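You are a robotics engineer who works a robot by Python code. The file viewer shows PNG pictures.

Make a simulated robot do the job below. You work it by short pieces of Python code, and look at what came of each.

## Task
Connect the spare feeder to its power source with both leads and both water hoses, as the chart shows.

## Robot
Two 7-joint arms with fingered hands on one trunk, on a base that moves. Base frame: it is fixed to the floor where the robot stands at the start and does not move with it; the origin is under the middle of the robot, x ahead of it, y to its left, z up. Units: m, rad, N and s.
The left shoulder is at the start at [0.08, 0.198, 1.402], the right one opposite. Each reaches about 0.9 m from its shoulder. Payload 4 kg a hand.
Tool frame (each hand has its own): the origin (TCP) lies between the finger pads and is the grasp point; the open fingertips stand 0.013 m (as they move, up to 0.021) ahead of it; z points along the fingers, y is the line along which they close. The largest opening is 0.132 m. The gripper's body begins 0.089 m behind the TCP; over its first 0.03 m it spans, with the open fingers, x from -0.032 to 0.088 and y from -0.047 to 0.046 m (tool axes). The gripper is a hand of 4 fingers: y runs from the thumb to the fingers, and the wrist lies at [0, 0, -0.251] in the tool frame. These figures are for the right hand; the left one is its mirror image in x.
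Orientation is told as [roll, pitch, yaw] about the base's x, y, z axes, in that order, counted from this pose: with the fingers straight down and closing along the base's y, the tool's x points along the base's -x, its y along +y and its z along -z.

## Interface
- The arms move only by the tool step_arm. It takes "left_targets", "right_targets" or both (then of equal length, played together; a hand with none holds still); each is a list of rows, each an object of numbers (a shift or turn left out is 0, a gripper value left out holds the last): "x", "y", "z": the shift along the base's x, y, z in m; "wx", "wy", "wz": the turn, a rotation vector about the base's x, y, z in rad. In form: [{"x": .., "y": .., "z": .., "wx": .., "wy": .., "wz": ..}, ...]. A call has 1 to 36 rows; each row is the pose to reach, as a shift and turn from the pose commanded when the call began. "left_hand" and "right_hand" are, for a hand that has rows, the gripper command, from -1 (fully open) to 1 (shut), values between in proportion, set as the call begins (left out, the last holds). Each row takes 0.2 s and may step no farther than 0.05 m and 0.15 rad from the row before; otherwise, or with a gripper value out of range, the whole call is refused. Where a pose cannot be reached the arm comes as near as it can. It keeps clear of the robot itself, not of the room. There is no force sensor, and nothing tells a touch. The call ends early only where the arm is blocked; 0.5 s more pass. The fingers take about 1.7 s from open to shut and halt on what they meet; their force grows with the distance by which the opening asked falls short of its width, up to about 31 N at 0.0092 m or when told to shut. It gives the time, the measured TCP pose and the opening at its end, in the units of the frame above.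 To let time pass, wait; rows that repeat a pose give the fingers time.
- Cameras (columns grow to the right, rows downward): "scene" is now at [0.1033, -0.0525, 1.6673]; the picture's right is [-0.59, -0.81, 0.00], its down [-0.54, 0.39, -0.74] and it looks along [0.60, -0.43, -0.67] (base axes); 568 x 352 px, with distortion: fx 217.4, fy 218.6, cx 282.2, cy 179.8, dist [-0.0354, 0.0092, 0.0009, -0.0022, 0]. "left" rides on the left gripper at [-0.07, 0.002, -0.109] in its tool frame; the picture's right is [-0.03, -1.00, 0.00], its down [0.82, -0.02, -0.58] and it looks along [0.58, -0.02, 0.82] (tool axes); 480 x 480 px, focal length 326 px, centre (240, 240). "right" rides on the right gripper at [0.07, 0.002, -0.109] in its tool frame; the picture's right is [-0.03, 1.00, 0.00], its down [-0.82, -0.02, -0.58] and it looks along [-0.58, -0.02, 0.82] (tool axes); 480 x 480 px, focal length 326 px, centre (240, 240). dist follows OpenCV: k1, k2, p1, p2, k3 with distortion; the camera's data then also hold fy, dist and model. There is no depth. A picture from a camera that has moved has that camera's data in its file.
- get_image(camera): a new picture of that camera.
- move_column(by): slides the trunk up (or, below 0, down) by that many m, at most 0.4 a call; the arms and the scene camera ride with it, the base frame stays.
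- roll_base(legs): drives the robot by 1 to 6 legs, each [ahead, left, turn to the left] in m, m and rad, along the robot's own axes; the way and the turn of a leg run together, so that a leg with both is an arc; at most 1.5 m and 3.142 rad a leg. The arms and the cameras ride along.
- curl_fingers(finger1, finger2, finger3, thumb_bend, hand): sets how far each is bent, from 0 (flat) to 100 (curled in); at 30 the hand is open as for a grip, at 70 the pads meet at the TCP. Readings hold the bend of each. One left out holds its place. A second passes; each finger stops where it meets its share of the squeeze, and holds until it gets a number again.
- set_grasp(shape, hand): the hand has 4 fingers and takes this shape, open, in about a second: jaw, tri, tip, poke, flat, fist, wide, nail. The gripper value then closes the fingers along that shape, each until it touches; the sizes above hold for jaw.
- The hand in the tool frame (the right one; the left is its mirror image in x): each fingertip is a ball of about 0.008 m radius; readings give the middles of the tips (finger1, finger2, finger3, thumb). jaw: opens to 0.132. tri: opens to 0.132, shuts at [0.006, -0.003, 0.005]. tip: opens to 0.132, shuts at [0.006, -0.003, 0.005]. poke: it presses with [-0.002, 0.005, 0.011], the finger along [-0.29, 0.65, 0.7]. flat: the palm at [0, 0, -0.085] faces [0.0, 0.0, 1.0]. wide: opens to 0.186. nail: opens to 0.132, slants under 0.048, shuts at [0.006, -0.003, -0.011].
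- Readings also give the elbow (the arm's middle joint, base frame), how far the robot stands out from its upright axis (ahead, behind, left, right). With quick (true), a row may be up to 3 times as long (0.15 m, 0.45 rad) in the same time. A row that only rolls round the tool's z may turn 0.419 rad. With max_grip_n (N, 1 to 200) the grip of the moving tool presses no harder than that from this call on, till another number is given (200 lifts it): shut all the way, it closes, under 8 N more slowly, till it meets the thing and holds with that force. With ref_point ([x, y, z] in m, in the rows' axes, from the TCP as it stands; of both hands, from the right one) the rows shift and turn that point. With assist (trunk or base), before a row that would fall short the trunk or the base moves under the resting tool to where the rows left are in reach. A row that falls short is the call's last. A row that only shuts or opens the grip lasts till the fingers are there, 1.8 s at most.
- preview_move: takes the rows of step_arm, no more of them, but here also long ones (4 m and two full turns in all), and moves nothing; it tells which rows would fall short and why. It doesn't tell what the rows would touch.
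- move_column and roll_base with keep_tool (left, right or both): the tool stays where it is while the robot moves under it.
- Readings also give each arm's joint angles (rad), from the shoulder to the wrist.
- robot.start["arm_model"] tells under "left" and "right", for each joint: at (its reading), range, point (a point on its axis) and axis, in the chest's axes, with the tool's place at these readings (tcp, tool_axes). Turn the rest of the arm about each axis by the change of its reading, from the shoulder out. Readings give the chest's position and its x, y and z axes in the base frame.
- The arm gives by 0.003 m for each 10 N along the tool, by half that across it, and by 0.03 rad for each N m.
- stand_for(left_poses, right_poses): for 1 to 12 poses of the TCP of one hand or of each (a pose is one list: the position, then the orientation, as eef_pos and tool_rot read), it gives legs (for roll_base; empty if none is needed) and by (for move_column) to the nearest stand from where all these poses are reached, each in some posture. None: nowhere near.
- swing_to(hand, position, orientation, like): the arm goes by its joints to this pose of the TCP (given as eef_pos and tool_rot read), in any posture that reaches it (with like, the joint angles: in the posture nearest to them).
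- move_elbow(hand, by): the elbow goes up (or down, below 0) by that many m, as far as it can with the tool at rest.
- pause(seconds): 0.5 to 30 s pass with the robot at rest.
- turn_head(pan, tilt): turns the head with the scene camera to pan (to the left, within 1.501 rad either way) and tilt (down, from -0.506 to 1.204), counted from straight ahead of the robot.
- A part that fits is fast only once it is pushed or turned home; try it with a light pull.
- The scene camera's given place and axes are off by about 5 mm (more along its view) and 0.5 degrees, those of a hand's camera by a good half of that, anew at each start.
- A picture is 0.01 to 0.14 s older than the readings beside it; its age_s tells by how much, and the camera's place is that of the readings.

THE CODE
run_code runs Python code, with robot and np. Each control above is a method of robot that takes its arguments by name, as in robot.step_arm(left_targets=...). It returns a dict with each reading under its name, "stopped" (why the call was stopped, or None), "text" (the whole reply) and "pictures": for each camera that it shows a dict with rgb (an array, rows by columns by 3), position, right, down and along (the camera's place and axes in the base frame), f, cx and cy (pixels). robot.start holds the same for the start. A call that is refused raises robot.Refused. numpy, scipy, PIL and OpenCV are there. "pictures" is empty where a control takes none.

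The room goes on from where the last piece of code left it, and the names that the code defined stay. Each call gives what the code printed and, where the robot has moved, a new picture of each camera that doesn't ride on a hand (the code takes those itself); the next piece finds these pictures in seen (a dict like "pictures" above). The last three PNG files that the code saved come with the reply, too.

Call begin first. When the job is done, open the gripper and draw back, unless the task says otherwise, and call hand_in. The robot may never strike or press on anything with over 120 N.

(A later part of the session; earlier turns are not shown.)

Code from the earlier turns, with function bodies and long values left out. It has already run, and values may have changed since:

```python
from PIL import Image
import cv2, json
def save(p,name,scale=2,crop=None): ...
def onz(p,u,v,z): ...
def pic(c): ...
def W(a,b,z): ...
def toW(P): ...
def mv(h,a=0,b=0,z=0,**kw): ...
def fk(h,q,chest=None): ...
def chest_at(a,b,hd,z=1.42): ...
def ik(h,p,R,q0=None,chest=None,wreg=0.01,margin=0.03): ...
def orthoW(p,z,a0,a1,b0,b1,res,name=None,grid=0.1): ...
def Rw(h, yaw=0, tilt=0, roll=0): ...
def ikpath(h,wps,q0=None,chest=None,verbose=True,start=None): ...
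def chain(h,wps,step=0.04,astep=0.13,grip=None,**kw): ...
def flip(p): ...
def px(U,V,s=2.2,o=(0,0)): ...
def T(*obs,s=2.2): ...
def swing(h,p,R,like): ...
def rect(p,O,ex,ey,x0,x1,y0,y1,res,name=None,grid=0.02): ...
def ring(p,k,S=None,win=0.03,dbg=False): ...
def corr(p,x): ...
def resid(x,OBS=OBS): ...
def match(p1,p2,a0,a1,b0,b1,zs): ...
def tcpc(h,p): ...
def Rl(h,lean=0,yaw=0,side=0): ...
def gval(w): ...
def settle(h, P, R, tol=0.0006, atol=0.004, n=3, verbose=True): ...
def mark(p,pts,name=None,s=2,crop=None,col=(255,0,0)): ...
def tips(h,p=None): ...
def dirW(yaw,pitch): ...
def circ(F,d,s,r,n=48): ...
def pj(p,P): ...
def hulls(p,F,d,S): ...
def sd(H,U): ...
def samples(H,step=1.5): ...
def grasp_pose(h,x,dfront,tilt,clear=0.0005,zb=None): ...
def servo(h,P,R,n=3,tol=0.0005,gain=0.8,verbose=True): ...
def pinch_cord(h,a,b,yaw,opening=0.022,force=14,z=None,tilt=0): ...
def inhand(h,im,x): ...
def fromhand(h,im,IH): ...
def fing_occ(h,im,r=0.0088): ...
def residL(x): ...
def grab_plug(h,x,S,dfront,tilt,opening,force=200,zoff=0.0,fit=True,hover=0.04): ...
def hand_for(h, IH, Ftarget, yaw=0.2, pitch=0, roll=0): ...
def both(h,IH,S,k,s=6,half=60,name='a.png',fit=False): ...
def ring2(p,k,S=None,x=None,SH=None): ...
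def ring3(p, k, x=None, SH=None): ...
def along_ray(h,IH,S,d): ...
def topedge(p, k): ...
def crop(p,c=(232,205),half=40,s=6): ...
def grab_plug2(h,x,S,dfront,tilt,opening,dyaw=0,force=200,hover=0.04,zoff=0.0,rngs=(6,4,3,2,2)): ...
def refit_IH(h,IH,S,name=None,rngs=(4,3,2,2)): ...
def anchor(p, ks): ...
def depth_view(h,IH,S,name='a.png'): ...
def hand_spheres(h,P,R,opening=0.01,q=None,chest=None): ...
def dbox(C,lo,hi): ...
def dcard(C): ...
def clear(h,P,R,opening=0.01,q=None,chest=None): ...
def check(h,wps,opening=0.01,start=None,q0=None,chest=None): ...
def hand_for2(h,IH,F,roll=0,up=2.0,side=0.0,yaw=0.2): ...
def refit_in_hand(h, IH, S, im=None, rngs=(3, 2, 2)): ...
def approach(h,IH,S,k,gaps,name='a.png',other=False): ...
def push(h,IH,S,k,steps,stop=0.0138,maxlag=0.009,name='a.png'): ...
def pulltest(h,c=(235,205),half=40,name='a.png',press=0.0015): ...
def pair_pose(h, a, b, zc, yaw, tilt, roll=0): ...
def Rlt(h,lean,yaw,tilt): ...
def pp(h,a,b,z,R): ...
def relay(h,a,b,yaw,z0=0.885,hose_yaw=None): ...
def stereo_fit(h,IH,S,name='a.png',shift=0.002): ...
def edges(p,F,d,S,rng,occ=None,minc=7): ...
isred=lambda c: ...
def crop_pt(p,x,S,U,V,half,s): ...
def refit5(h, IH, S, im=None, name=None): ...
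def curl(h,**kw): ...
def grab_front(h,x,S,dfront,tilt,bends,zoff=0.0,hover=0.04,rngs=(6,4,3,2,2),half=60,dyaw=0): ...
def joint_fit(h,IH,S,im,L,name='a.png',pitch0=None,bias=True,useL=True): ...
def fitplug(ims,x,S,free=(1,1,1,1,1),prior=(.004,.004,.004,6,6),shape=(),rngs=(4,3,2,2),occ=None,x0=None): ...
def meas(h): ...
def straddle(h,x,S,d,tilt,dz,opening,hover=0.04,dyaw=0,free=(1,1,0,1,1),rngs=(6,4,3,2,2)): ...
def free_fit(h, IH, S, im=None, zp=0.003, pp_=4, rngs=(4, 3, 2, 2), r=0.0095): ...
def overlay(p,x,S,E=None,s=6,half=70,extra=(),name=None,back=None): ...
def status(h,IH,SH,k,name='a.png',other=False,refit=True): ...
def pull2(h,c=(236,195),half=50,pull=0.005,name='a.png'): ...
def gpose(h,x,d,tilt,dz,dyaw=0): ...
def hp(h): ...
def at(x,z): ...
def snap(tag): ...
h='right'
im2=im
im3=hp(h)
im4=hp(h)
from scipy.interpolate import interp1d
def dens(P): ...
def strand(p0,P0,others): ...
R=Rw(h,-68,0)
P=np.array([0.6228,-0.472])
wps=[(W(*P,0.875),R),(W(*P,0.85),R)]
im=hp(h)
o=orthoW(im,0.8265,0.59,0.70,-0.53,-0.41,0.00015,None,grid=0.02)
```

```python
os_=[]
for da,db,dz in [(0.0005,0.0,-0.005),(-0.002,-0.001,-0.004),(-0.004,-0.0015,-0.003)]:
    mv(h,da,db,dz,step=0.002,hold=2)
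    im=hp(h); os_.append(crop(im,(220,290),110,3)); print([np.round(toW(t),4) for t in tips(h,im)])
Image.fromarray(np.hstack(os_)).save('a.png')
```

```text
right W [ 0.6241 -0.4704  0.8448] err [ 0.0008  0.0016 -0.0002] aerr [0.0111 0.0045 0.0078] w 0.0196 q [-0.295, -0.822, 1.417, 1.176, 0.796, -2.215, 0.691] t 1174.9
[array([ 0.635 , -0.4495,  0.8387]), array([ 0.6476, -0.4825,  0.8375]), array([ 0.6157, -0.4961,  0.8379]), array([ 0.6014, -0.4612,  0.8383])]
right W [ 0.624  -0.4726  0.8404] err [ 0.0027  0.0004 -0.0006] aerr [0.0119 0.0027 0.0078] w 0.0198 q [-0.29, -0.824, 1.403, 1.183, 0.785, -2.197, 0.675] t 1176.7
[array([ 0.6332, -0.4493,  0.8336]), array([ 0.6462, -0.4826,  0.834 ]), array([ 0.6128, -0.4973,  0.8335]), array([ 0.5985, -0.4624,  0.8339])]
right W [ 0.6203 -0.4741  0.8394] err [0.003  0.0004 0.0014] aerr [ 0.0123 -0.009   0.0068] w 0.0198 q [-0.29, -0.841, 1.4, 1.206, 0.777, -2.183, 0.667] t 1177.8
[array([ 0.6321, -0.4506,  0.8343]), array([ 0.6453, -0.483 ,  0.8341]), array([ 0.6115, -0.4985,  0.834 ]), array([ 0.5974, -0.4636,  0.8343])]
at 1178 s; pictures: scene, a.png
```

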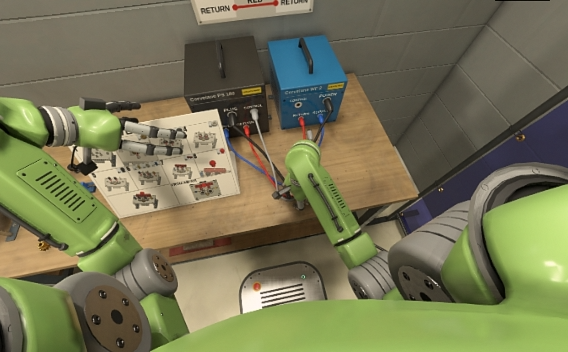

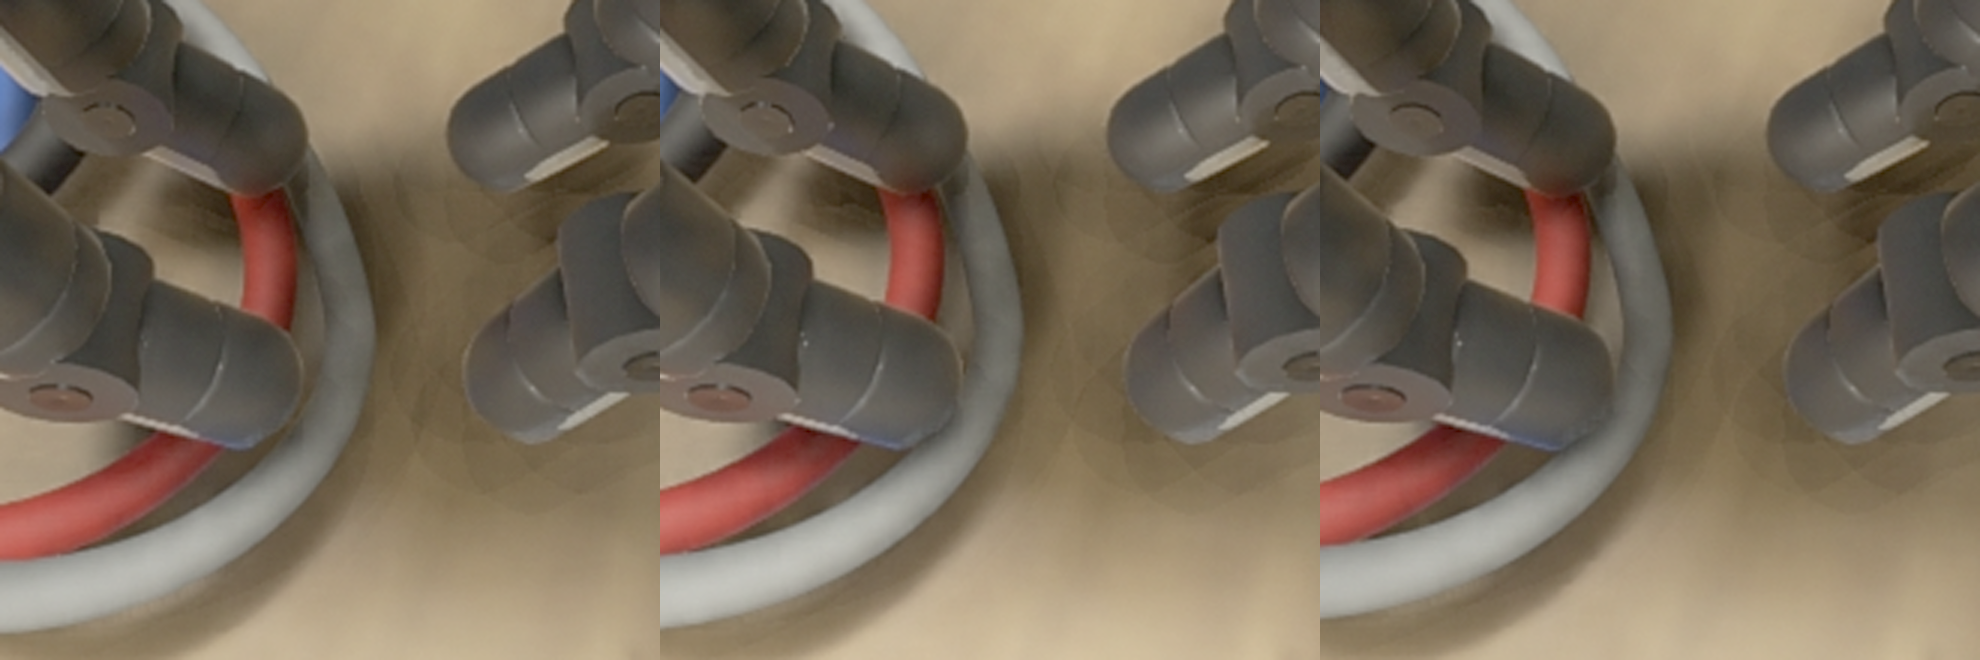

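```python
os_=[]
for da,db,dz in [(-0.002,-0.006,0.0005),(-0.002,-0.006,-0.001),(0.0,-0.007,-0.001)]:
    mv(h,da,db,dz,step=0.002,hold=2)
    im=hp(h); os_.append(crop(im,(220,290),110,3)); print([np.round(toW(t),4) for t in tips(h,im)])
Image.fromarray(np.hstack(os_)).save('a.png'); save(im,'b.png',2)
```

```text
right W [ 0.619  -0.479   0.8404] err [0.0037 0.0015 0.0019] aerr [ 0.0133 -0.0086  0.0088] w 0.0191 q [-0.274, -0.859, 1.4, 1.225, 0.778, -2.182, 0.648] t 1179.4
[array([ 0.6287, -0.4549,  0.8335]), array([ 0.6426, -0.4882,  0.8327]), array([ 0.6084, -0.503 ,  0.8331]), array([ 0.5941, -0.4681,  0.8335])]
right W [ 0.6158 -0.4846  0.8394] err [0.0025 0.0019 0.0019] aerr [ 0.011  -0.0031  0.0058] w 0.019 q [-0.257, -0.873, 1.4, 1.234, 0.778, -2.185, 0.635] t 1181.4
[array([ 0.6265, -0.461 ,  0.8333]), array([ 0.6387, -0.4952,  0.8329]), array([ 0.6063, -0.5087,  0.8323]), array([ 0.5921, -0.4737,  0.8327])]
right W [ 0.6161 -0.4903  0.8391] err [0.0028 0.0032 0.0026] aerr [ 0.0143 -0.006   0.0048] w 0.0194 q [-0.236, -0.876, 1.393, 1.244, 0.777, -2.18, 0.613] t 1182.9
[array([ 0.6256, -0.4681,  0.8342]), array([ 0.6401, -0.5012,  0.8337]), array([ 0.6065, -0.5155,  0.8329]), array([ 0.5922, -0.4806,  0.8333])]
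at 1183 s; pictures: scene, a.png, b.png
```

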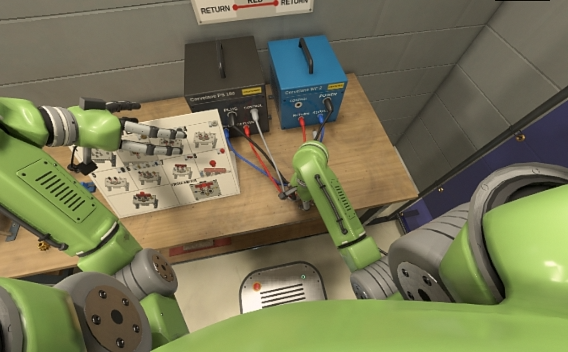

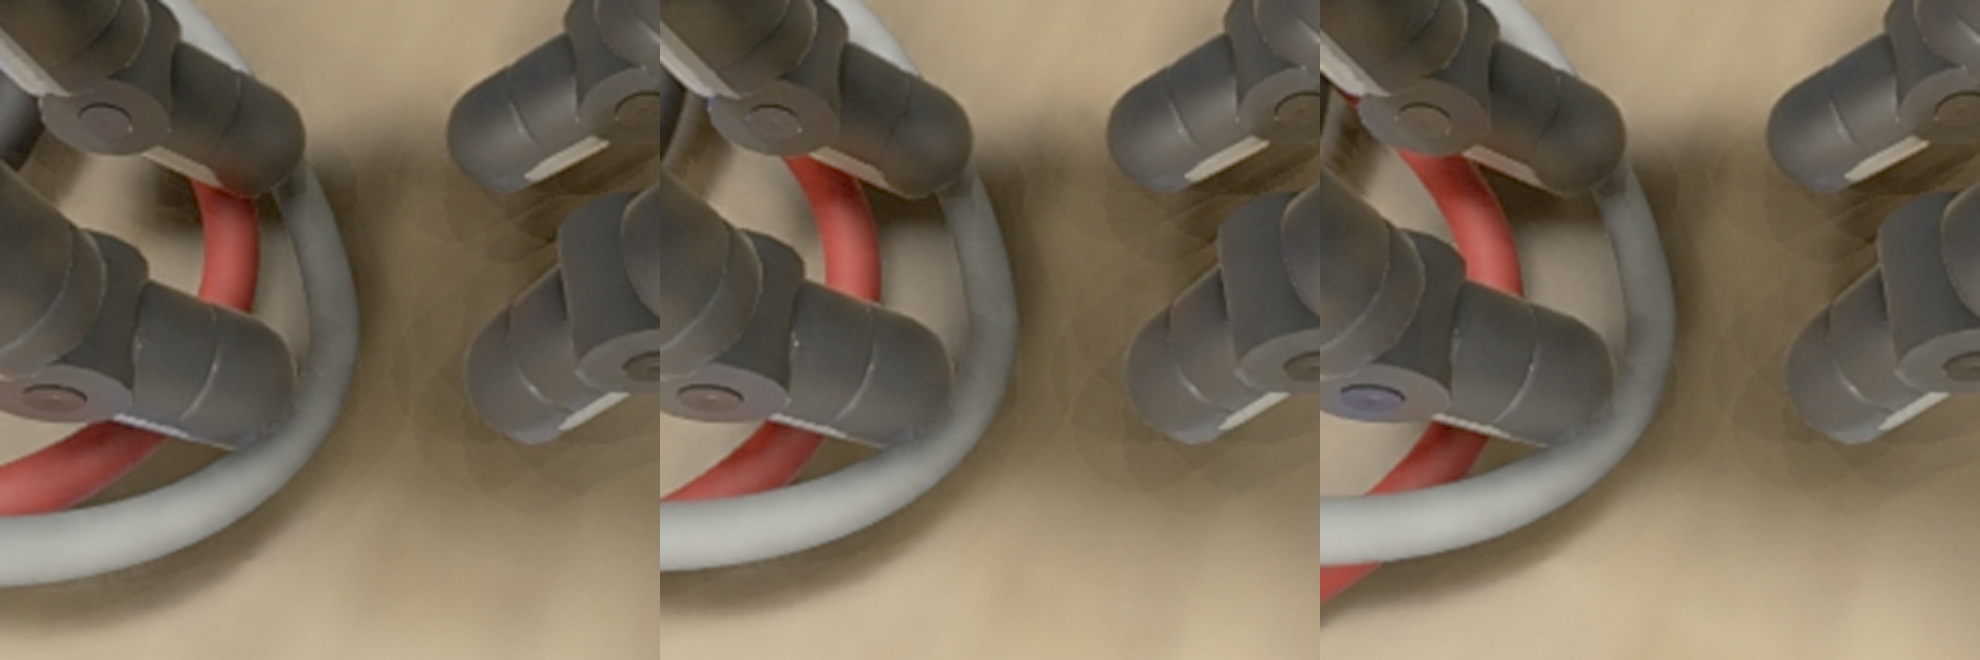

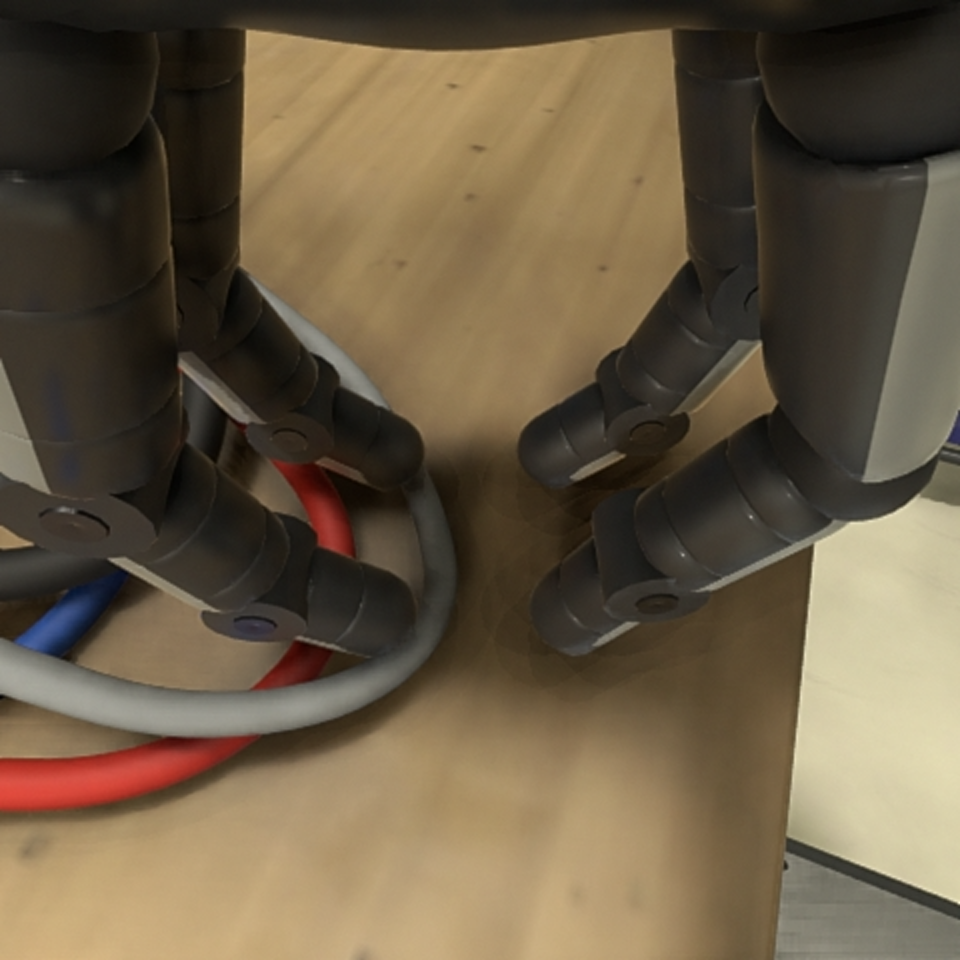

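```python
os_=[]
for da,db,dz in [(0.004,-0.012,0.0),(0.005,-0.012,-0.001),(0.005,-0.012,-0.001)]:
    mv(h,da,db,dz,step=0.003,hold=2)
    im=hp(h); os_.append(crop(im,(220,290),110,3)); print([np.round(toW(t),4) for t in tips(h,im)])
Image.fromarray(np.hstack(os_)).save('a.png'); save(im,'b.png',2)
sc=pic('scene'); orthoW(sc,0.826,0.53,1.05,-0.80,-0.25,0.0007,'c.png',grid=0.05)
```

```text
right W [ 0.6189 -0.5026  0.8393] err [0.0016 0.0029 0.0028] aerr [ 0.0151 -0.0079  0.0048] w 0.0191 q [-0.192, -0.869, 1.391, 1.243, 0.78, -2.185, 0.572] t 1184.4
[array([ 0.629 , -0.4807,  0.8343]), array([ 0.6436, -0.5137,  0.8339]), array([ 0.6099, -0.5281,  0.8331]), array([ 0.5957, -0.4932,  0.8335])]
right W [ 0.6243 -0.5131  0.8384] err [0.002  0.0044 0.0029] aerr [ 0.0132 -0.0087  0.0048] w 0.0199 q [-0.15, -0.857, 1.382, 1.239, 0.78, -2.185, 0.529] t 1186.3
[array([ 0.633 , -0.4916,  0.8335]), array([ 0.6475, -0.5247,  0.8332]), array([ 0.6138, -0.539 ,  0.8323]), array([ 0.5997, -0.5041,  0.8326])]
right W [ 0.6301 -0.527   0.8405] err [0.0028 0.0025 0.006 ] aerr [ 0.0118 -0.0103  0.0078] w 0.0196 q [-0.105, -0.838, 1.377, 1.229, 0.782, -2.19, 0.485] t 1187.8
[array([ 0.6382, -0.5046,  0.8325]), array([ 0.6528, -0.5376,  0.8321]), array([ 0.6192, -0.5521,  0.8312]), array([ 0.6048, -0.5172,  0.8316])]
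at 1188 s; pictures: scene, a.png, b.png, c.png
```

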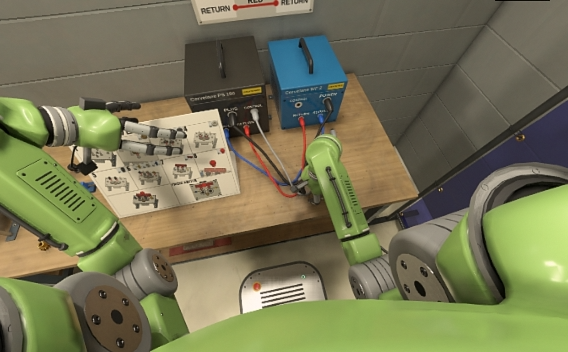

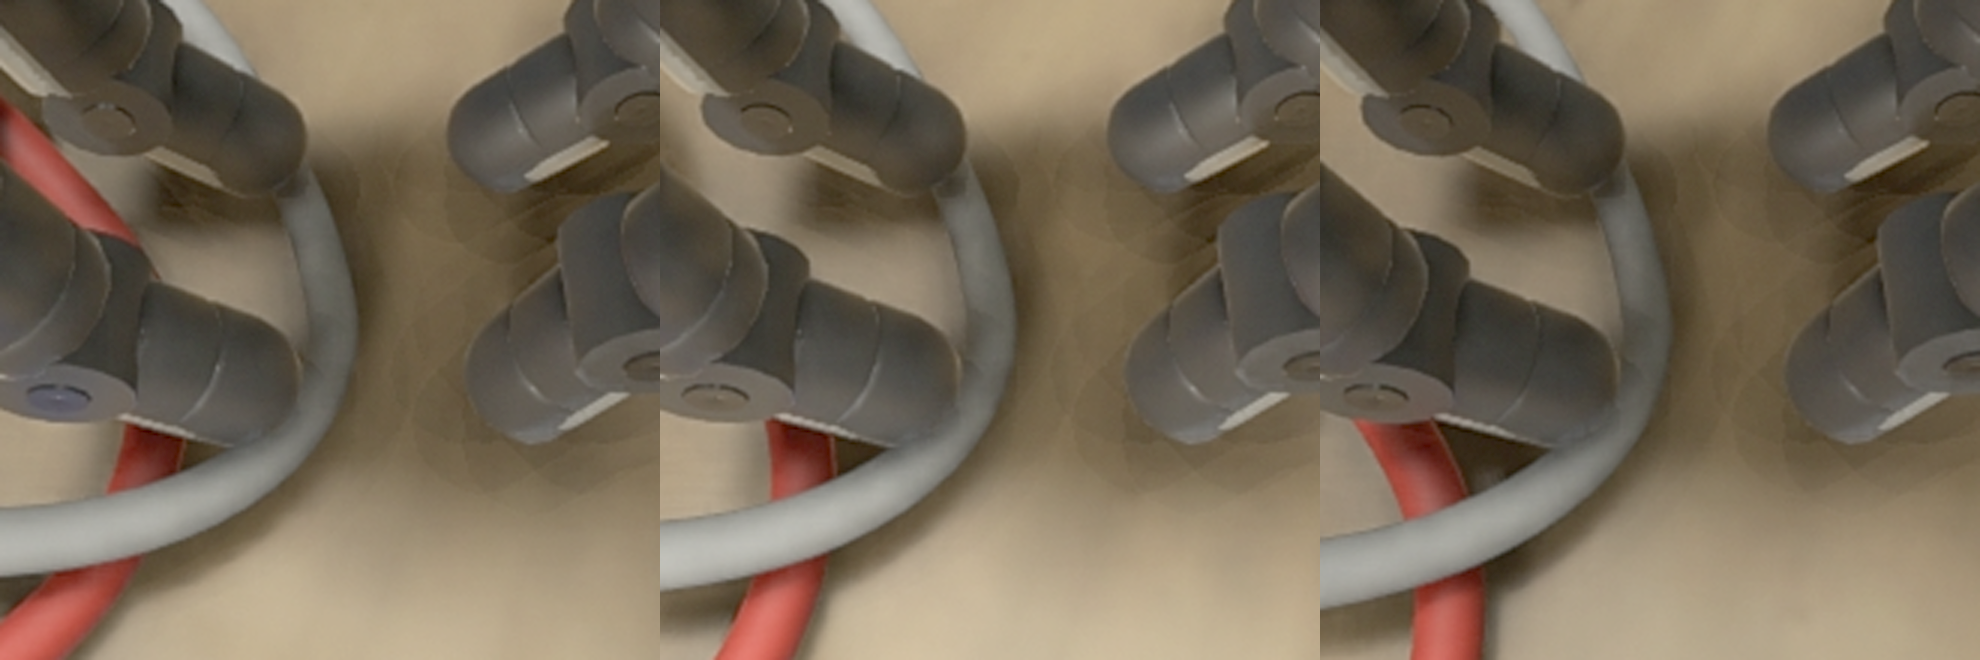

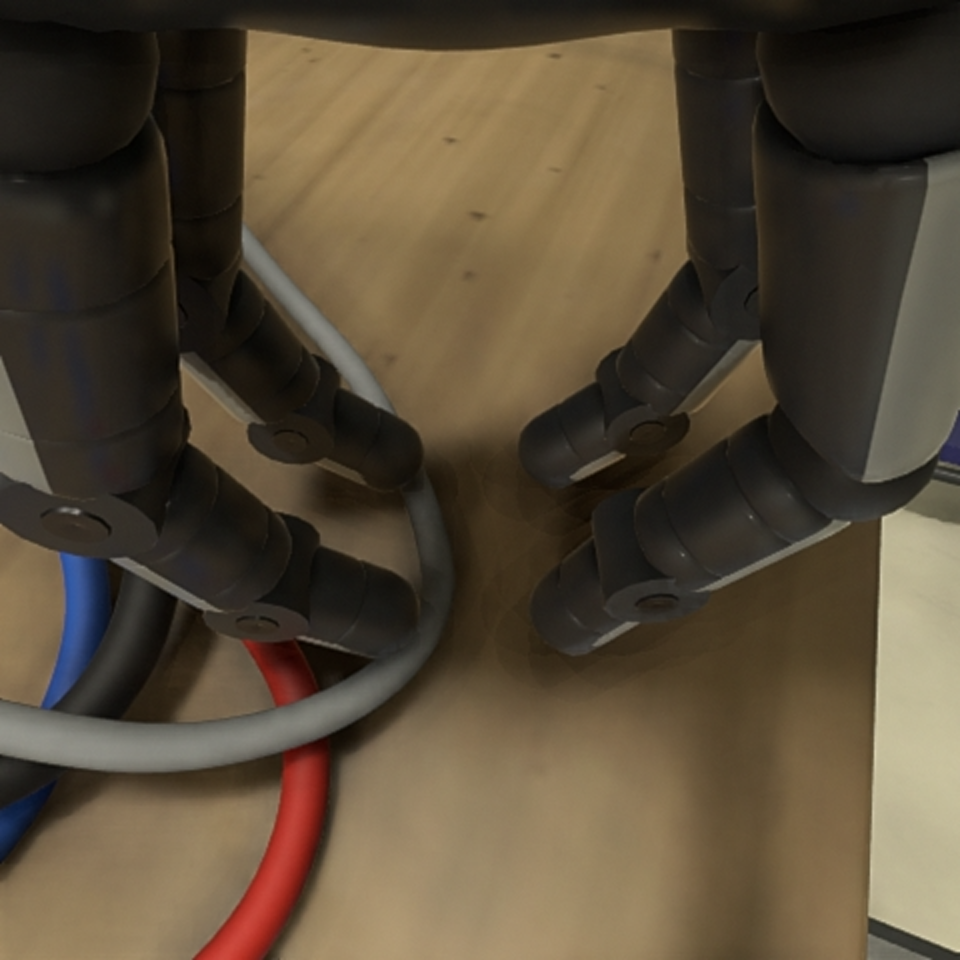

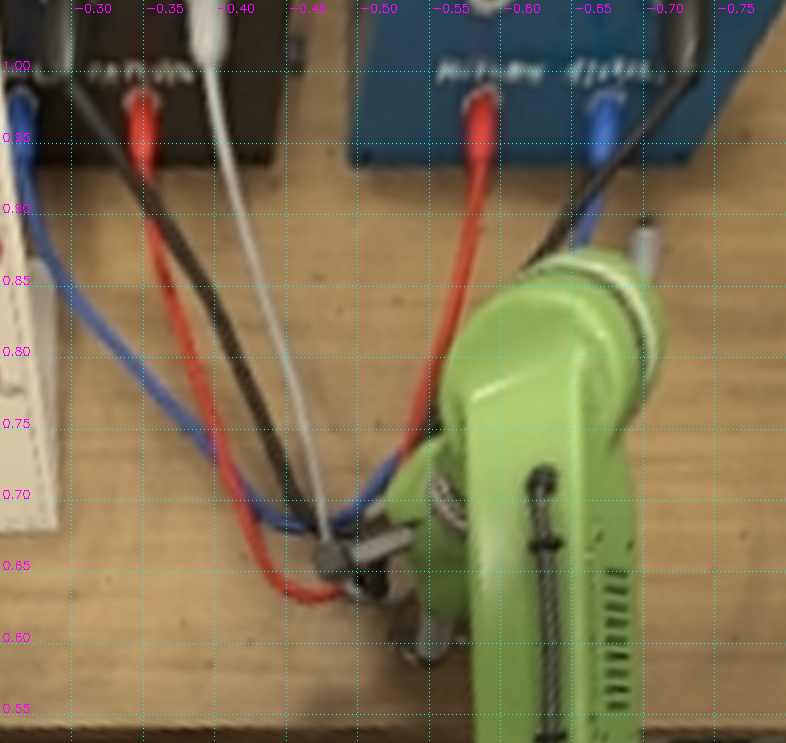

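```python
mv(h,0.007,-0.014,0.001,step=0.003,hold=2)
sc=pic('scene'); o1=orthoW(sc,0.826,0.53,1.05,-0.90,-0.25,0.001,None,grid=0.05)
mv(h,0.007,-0.012,0.0,step=0.003,hold=3)
im=hp(h); save(im,'b.png',2); print([np.round(toW(t),4) for t in tips(h,im)])
sc=pic('scene'); o2=orthoW(sc,0.826,0.53,1.05,-0.90,-0.25,0.001,None,grid=0.05)
Image.fromarray(np.hstack([o1,o2])).save('c.png')
```

```text
right W [ 0.6357 -0.541   0.84  ] err [0.0014 0.0025 0.0045] aerr [ 0.0101 -0.0088  0.0078] w 0.0198 q [-0.058, -0.81, 1.372, 1.21, 0.787, -2.197, 0.443] t 1189.9
right W [ 0.6435 -0.5527  0.8387] err [0.0022 0.0028 0.0032] aerr [ 0.0092 -0.0092  0.0098] w 0.0197 q [-0.019, -0.777, 1.363, 1.187, 0.789, -2.203, 0.407] t 1191.8
[array([ 0.6513, -0.5301,  0.8339]), array([ 0.667 , -0.5633,  0.8329]), array([ 0.6335, -0.5778,  0.8321]), array([ 0.6192, -0.5429,  0.8324])]
at 1192 s; pictures: scene, b.png, c.png
```

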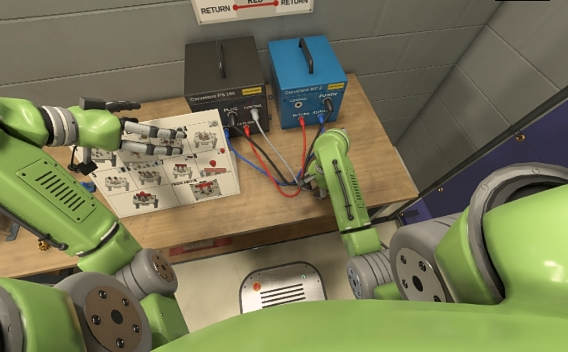

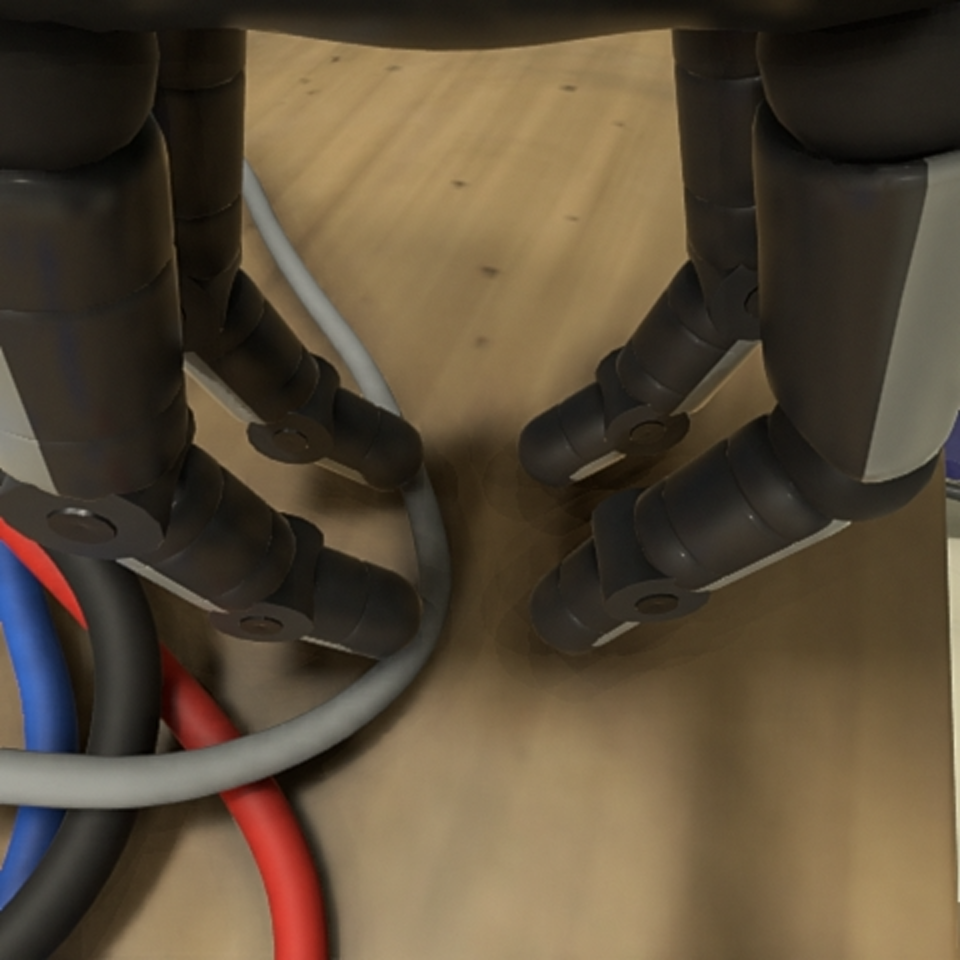

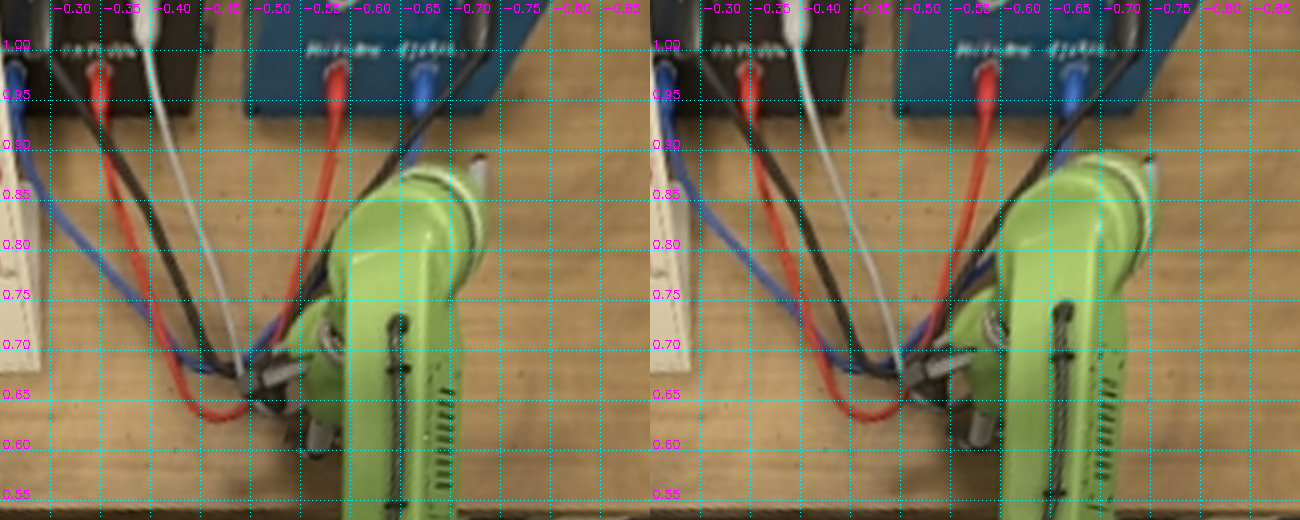

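```python
mv(h,0.002,0.001,0.008,step=0.003,hold=1)
mv(h,0.0,0.0,0.02,step=0.006,hold=1)
im=hp(h); save(im,'b.png',1)
wps=[(W(0.67,-0.58,0.91),Rw(h,-55,0)),(W(0.76,-0.69,0.92),Rw(h,-25,0))]
print(check(h,wps,0.06))
chain(h,wps,step=0.03,hold=2,grip=gval(0.06))
im=hp(h); save(im,'a.png',2)
orthoW(im,0.827,0.66,0.96,-0.85,-0.55,0.0004,'c.png',grid=0.05)
```

```text
right W [ 0.6457 -0.555   0.8414] err [ 0.0024 -0.0005 -0.0021] aerr [0.0087 0.0025 0.0048] w 0.0196 q [-0.017, -0.771, 1.381, 1.168, 0.803, -2.225, 0.421] t 1193.1
right W [ 0.6455 -0.5542  0.8612] err [ 0.0022  0.0003 -0.0023] aerr [0.0091 0.0015 0.0048] w 0.0197 q [-0.019, -0.798, 1.447, 1.164, 0.841, -2.286, 0.461] t 1194.3
0 [ 0.06 -0.7   1.55  1.06  0.97 -2.48  0.3 ] ik 0.0000 {'bench': (0.045, 'finger')}
1 [ 0.29 -0.08  1.18  0.84  1.02 -2.54 -0.41] ik 0.0000 {}
True
right W [ 0.7626 -0.6881  0.9172] err [ 0.0026  0.0019 -0.0028] aerr [0.0057 0.0051 0.0063] w 0.0591 q [0.283, -0.084, 1.197, 0.829, 1.019, -2.539, -0.408] t 1197.4
at 1197 s; pictures: scene, b.png, a.png, c.png
```

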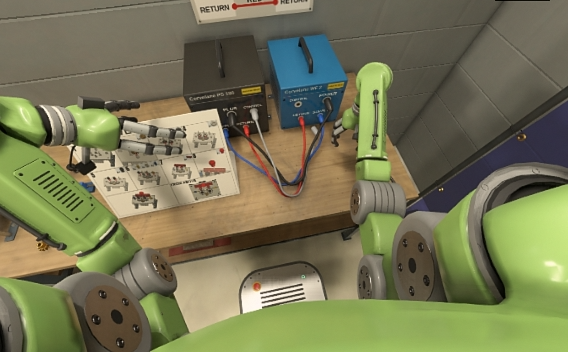

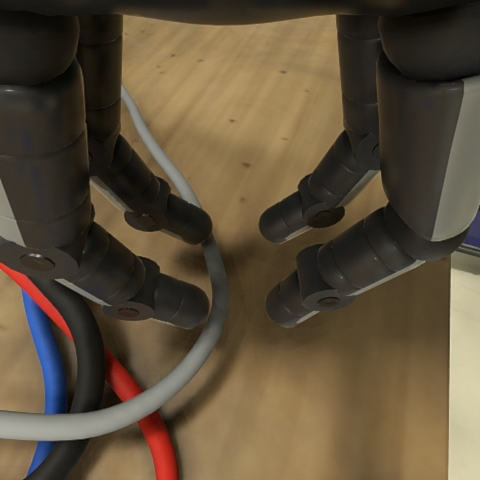

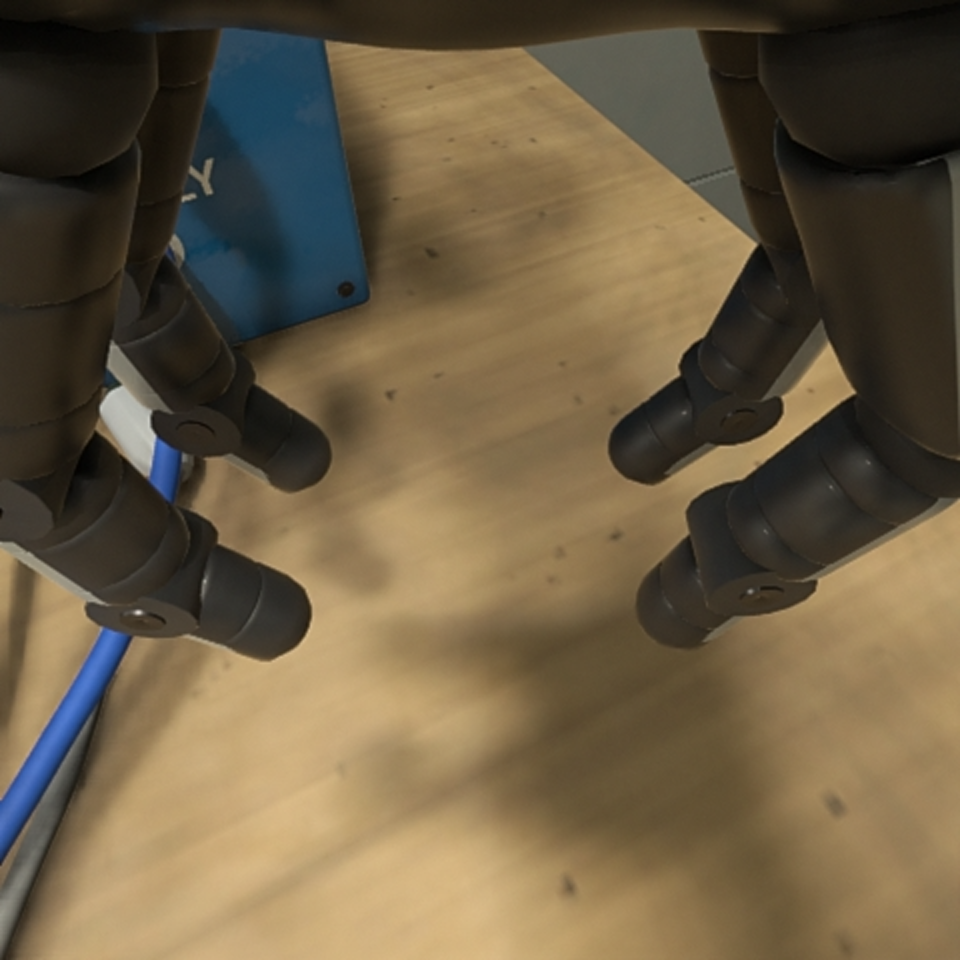

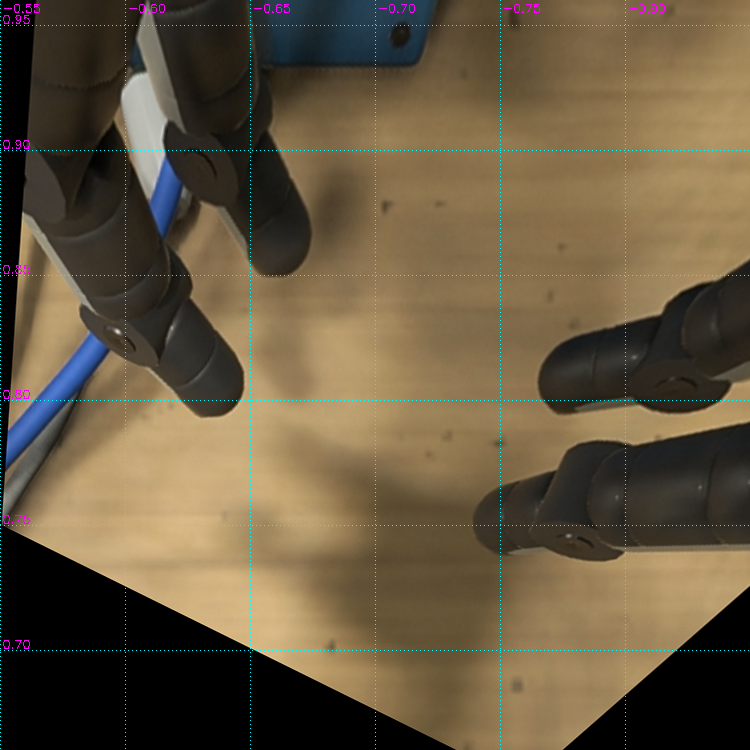

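```python
wps=[(W(0.73,-0.60,0.945),Rw(h,-10,0))]
print(check(h,wps,0.11))
chain(h,wps,step=0.03,hold=2,grip=gval(0.11))
im=hp(h); save(im,'a.png',2); im1=im
o1=orthoW(im,0.8245,0.58,0.96,-0.72,-0.40,0.0005,None,grid=0.05)
wps=[(W(0.66,-0.54,0.91),Rw(h,-30,0))]
print(check(h,wps,0.11))
chain(h,wps,step=0.03,hold=2)
im=hp(h); save(im,'b.png',2); im2=im
o2=orthoW(im,0.8245,0.58,0.96,-0.72,-0.40,0.0005,None,grid=0.05)
Image.fromarray(np.hstack([o1,o2])).save('c.png')
```

```text
0 [ 0.09 -0.34  1.45  0.9   1.13 -2.68 -0.36] ik 0.0000 {}
True
right W [ 0.7328 -0.6005  0.9422] err [ 0.0028 -0.0005 -0.0028] aerr [0.0041 0.0064 0.0085] w 0.1086 q [0.094, -0.342, 1.449, 0.876, 1.094, -2.634, -0.408] t 1198.9
0 [-0.07 -0.74  1.53  1.12  0.97 -2.48 -0.01] ik 0.0000 {}
True
right W [ 0.6655 -0.5392  0.9082] err [ 0.0055  0.0008 -0.0018] aerr [0.0057 0.0059 0.0046] w 0.1086 q [-0.065, -0.712, 1.531, 1.117, 1.007, -2.522, 0.016] t 1200.2
at 1200 s; pictures: scene, a.png, b.png, c.png
```

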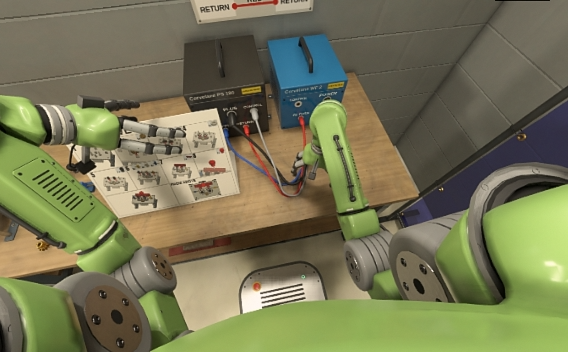

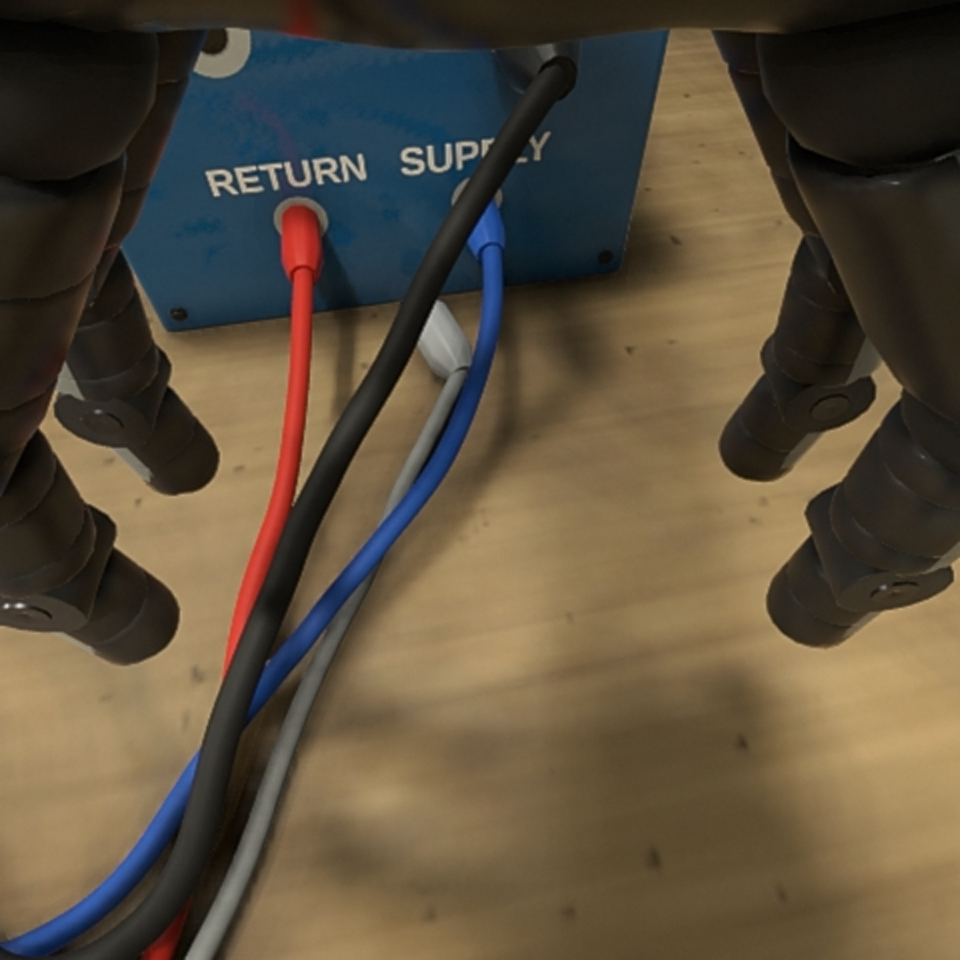

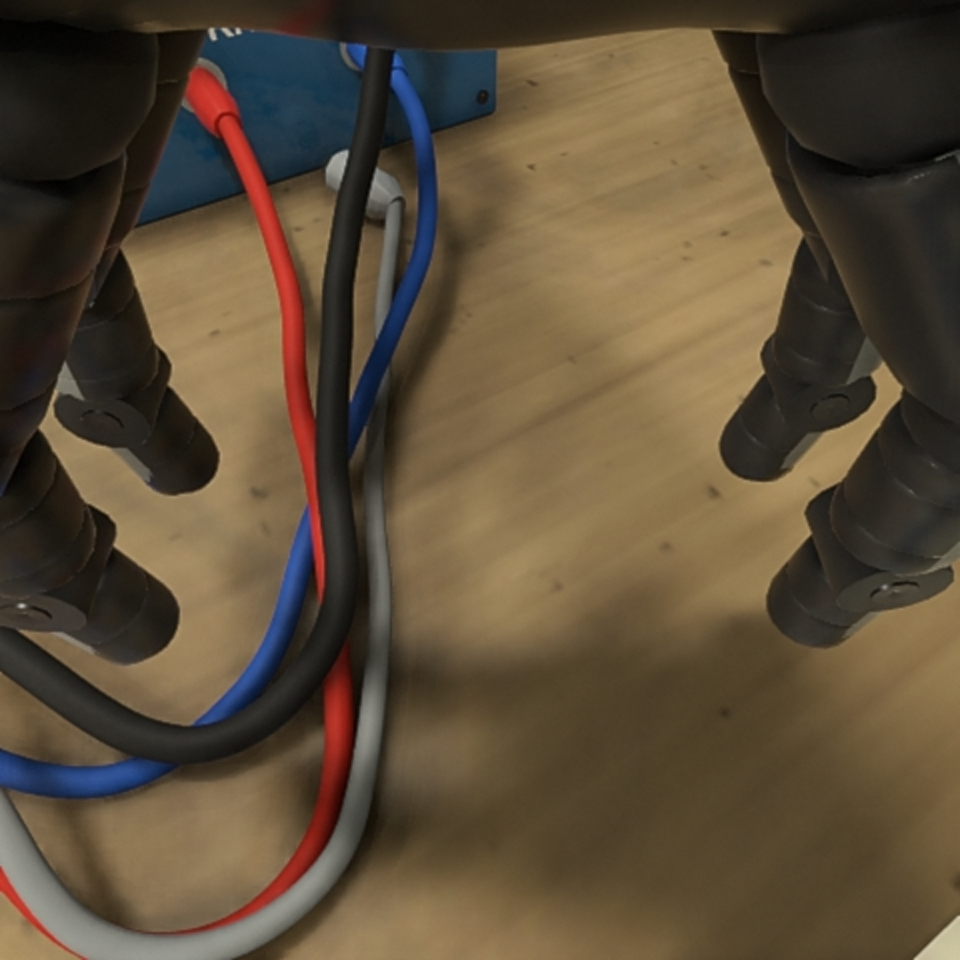

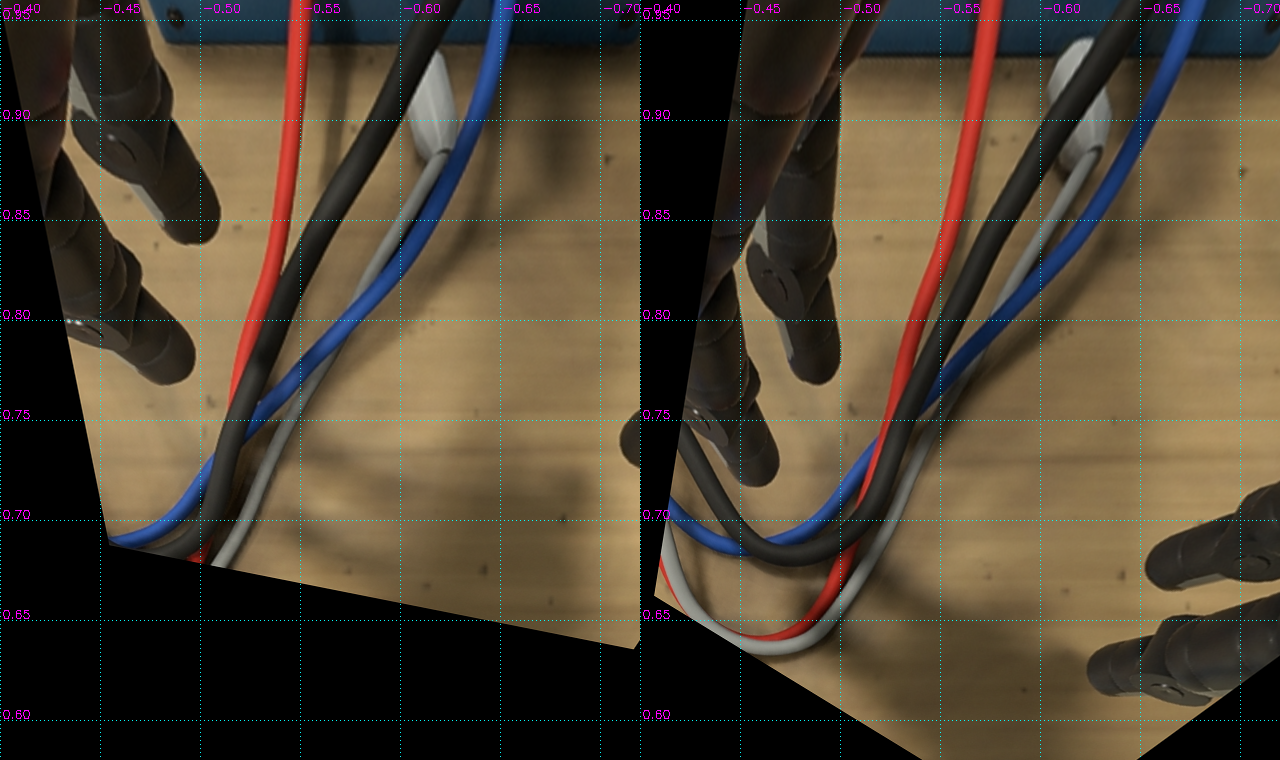

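```python
wps=[(W(0.68,-0.56,0.92),Rw(h,20,0)),(W(0.675,-0.53,0.915),Rw(h,75,-3))]
print(check(h,wps,0.11))
chain(h,wps,step=0.03,hold=2)
im=hp(h); save(im,'a.png',2); im4=im
wps=[(W(0.68,-0.54,0.92),Rw(h,20,0)),(W(0.65,-0.50,0.90),Rw(h,-70,0))]
print(check(h,wps,0.11))
chain(h,wps,step=0.03,hold=2)
im=hp(h); save(im,'b.png',2); im3=im
```

```text
0 [-0.   -0.55  1.38  1.2   1.17 -2.72 -0.75] ik 0.0000 {}
1 [-0.13 -0.51  1.3   1.25  1.22 -2.83 -1.51] ik 0.0000 {}
True
right W [ 0.6767 -0.5295  0.9129] err [ 0.0017  0.0005 -0.0021] aerr [-0.0052  0.0024  0.0039] w 0.1086 q [-0.133, -0.548, 1.339, 1.185, 1.058, -2.662, -1.66] t 1204.0
0 [-0.06 -0.63  1.51  1.04  0.98 -2.49 -0.88] ik 0.0000 {}
1 [-0.19 -0.82  1.63  1.02  0.84 -2.3   0.68] ik 0.0000 {}
True
right W [ 0.6512 -0.4991  0.8991] err [ 0.0012  0.0009 -0.0009] aerr [0.0074 0.0059 0.0027] w 0.1086 q [-0.188, -0.843, 1.677, 1.0, 0.869, -2.327, 0.696] t 1208.8
at 1209 s; pictures: scene, a.png, b.png
```

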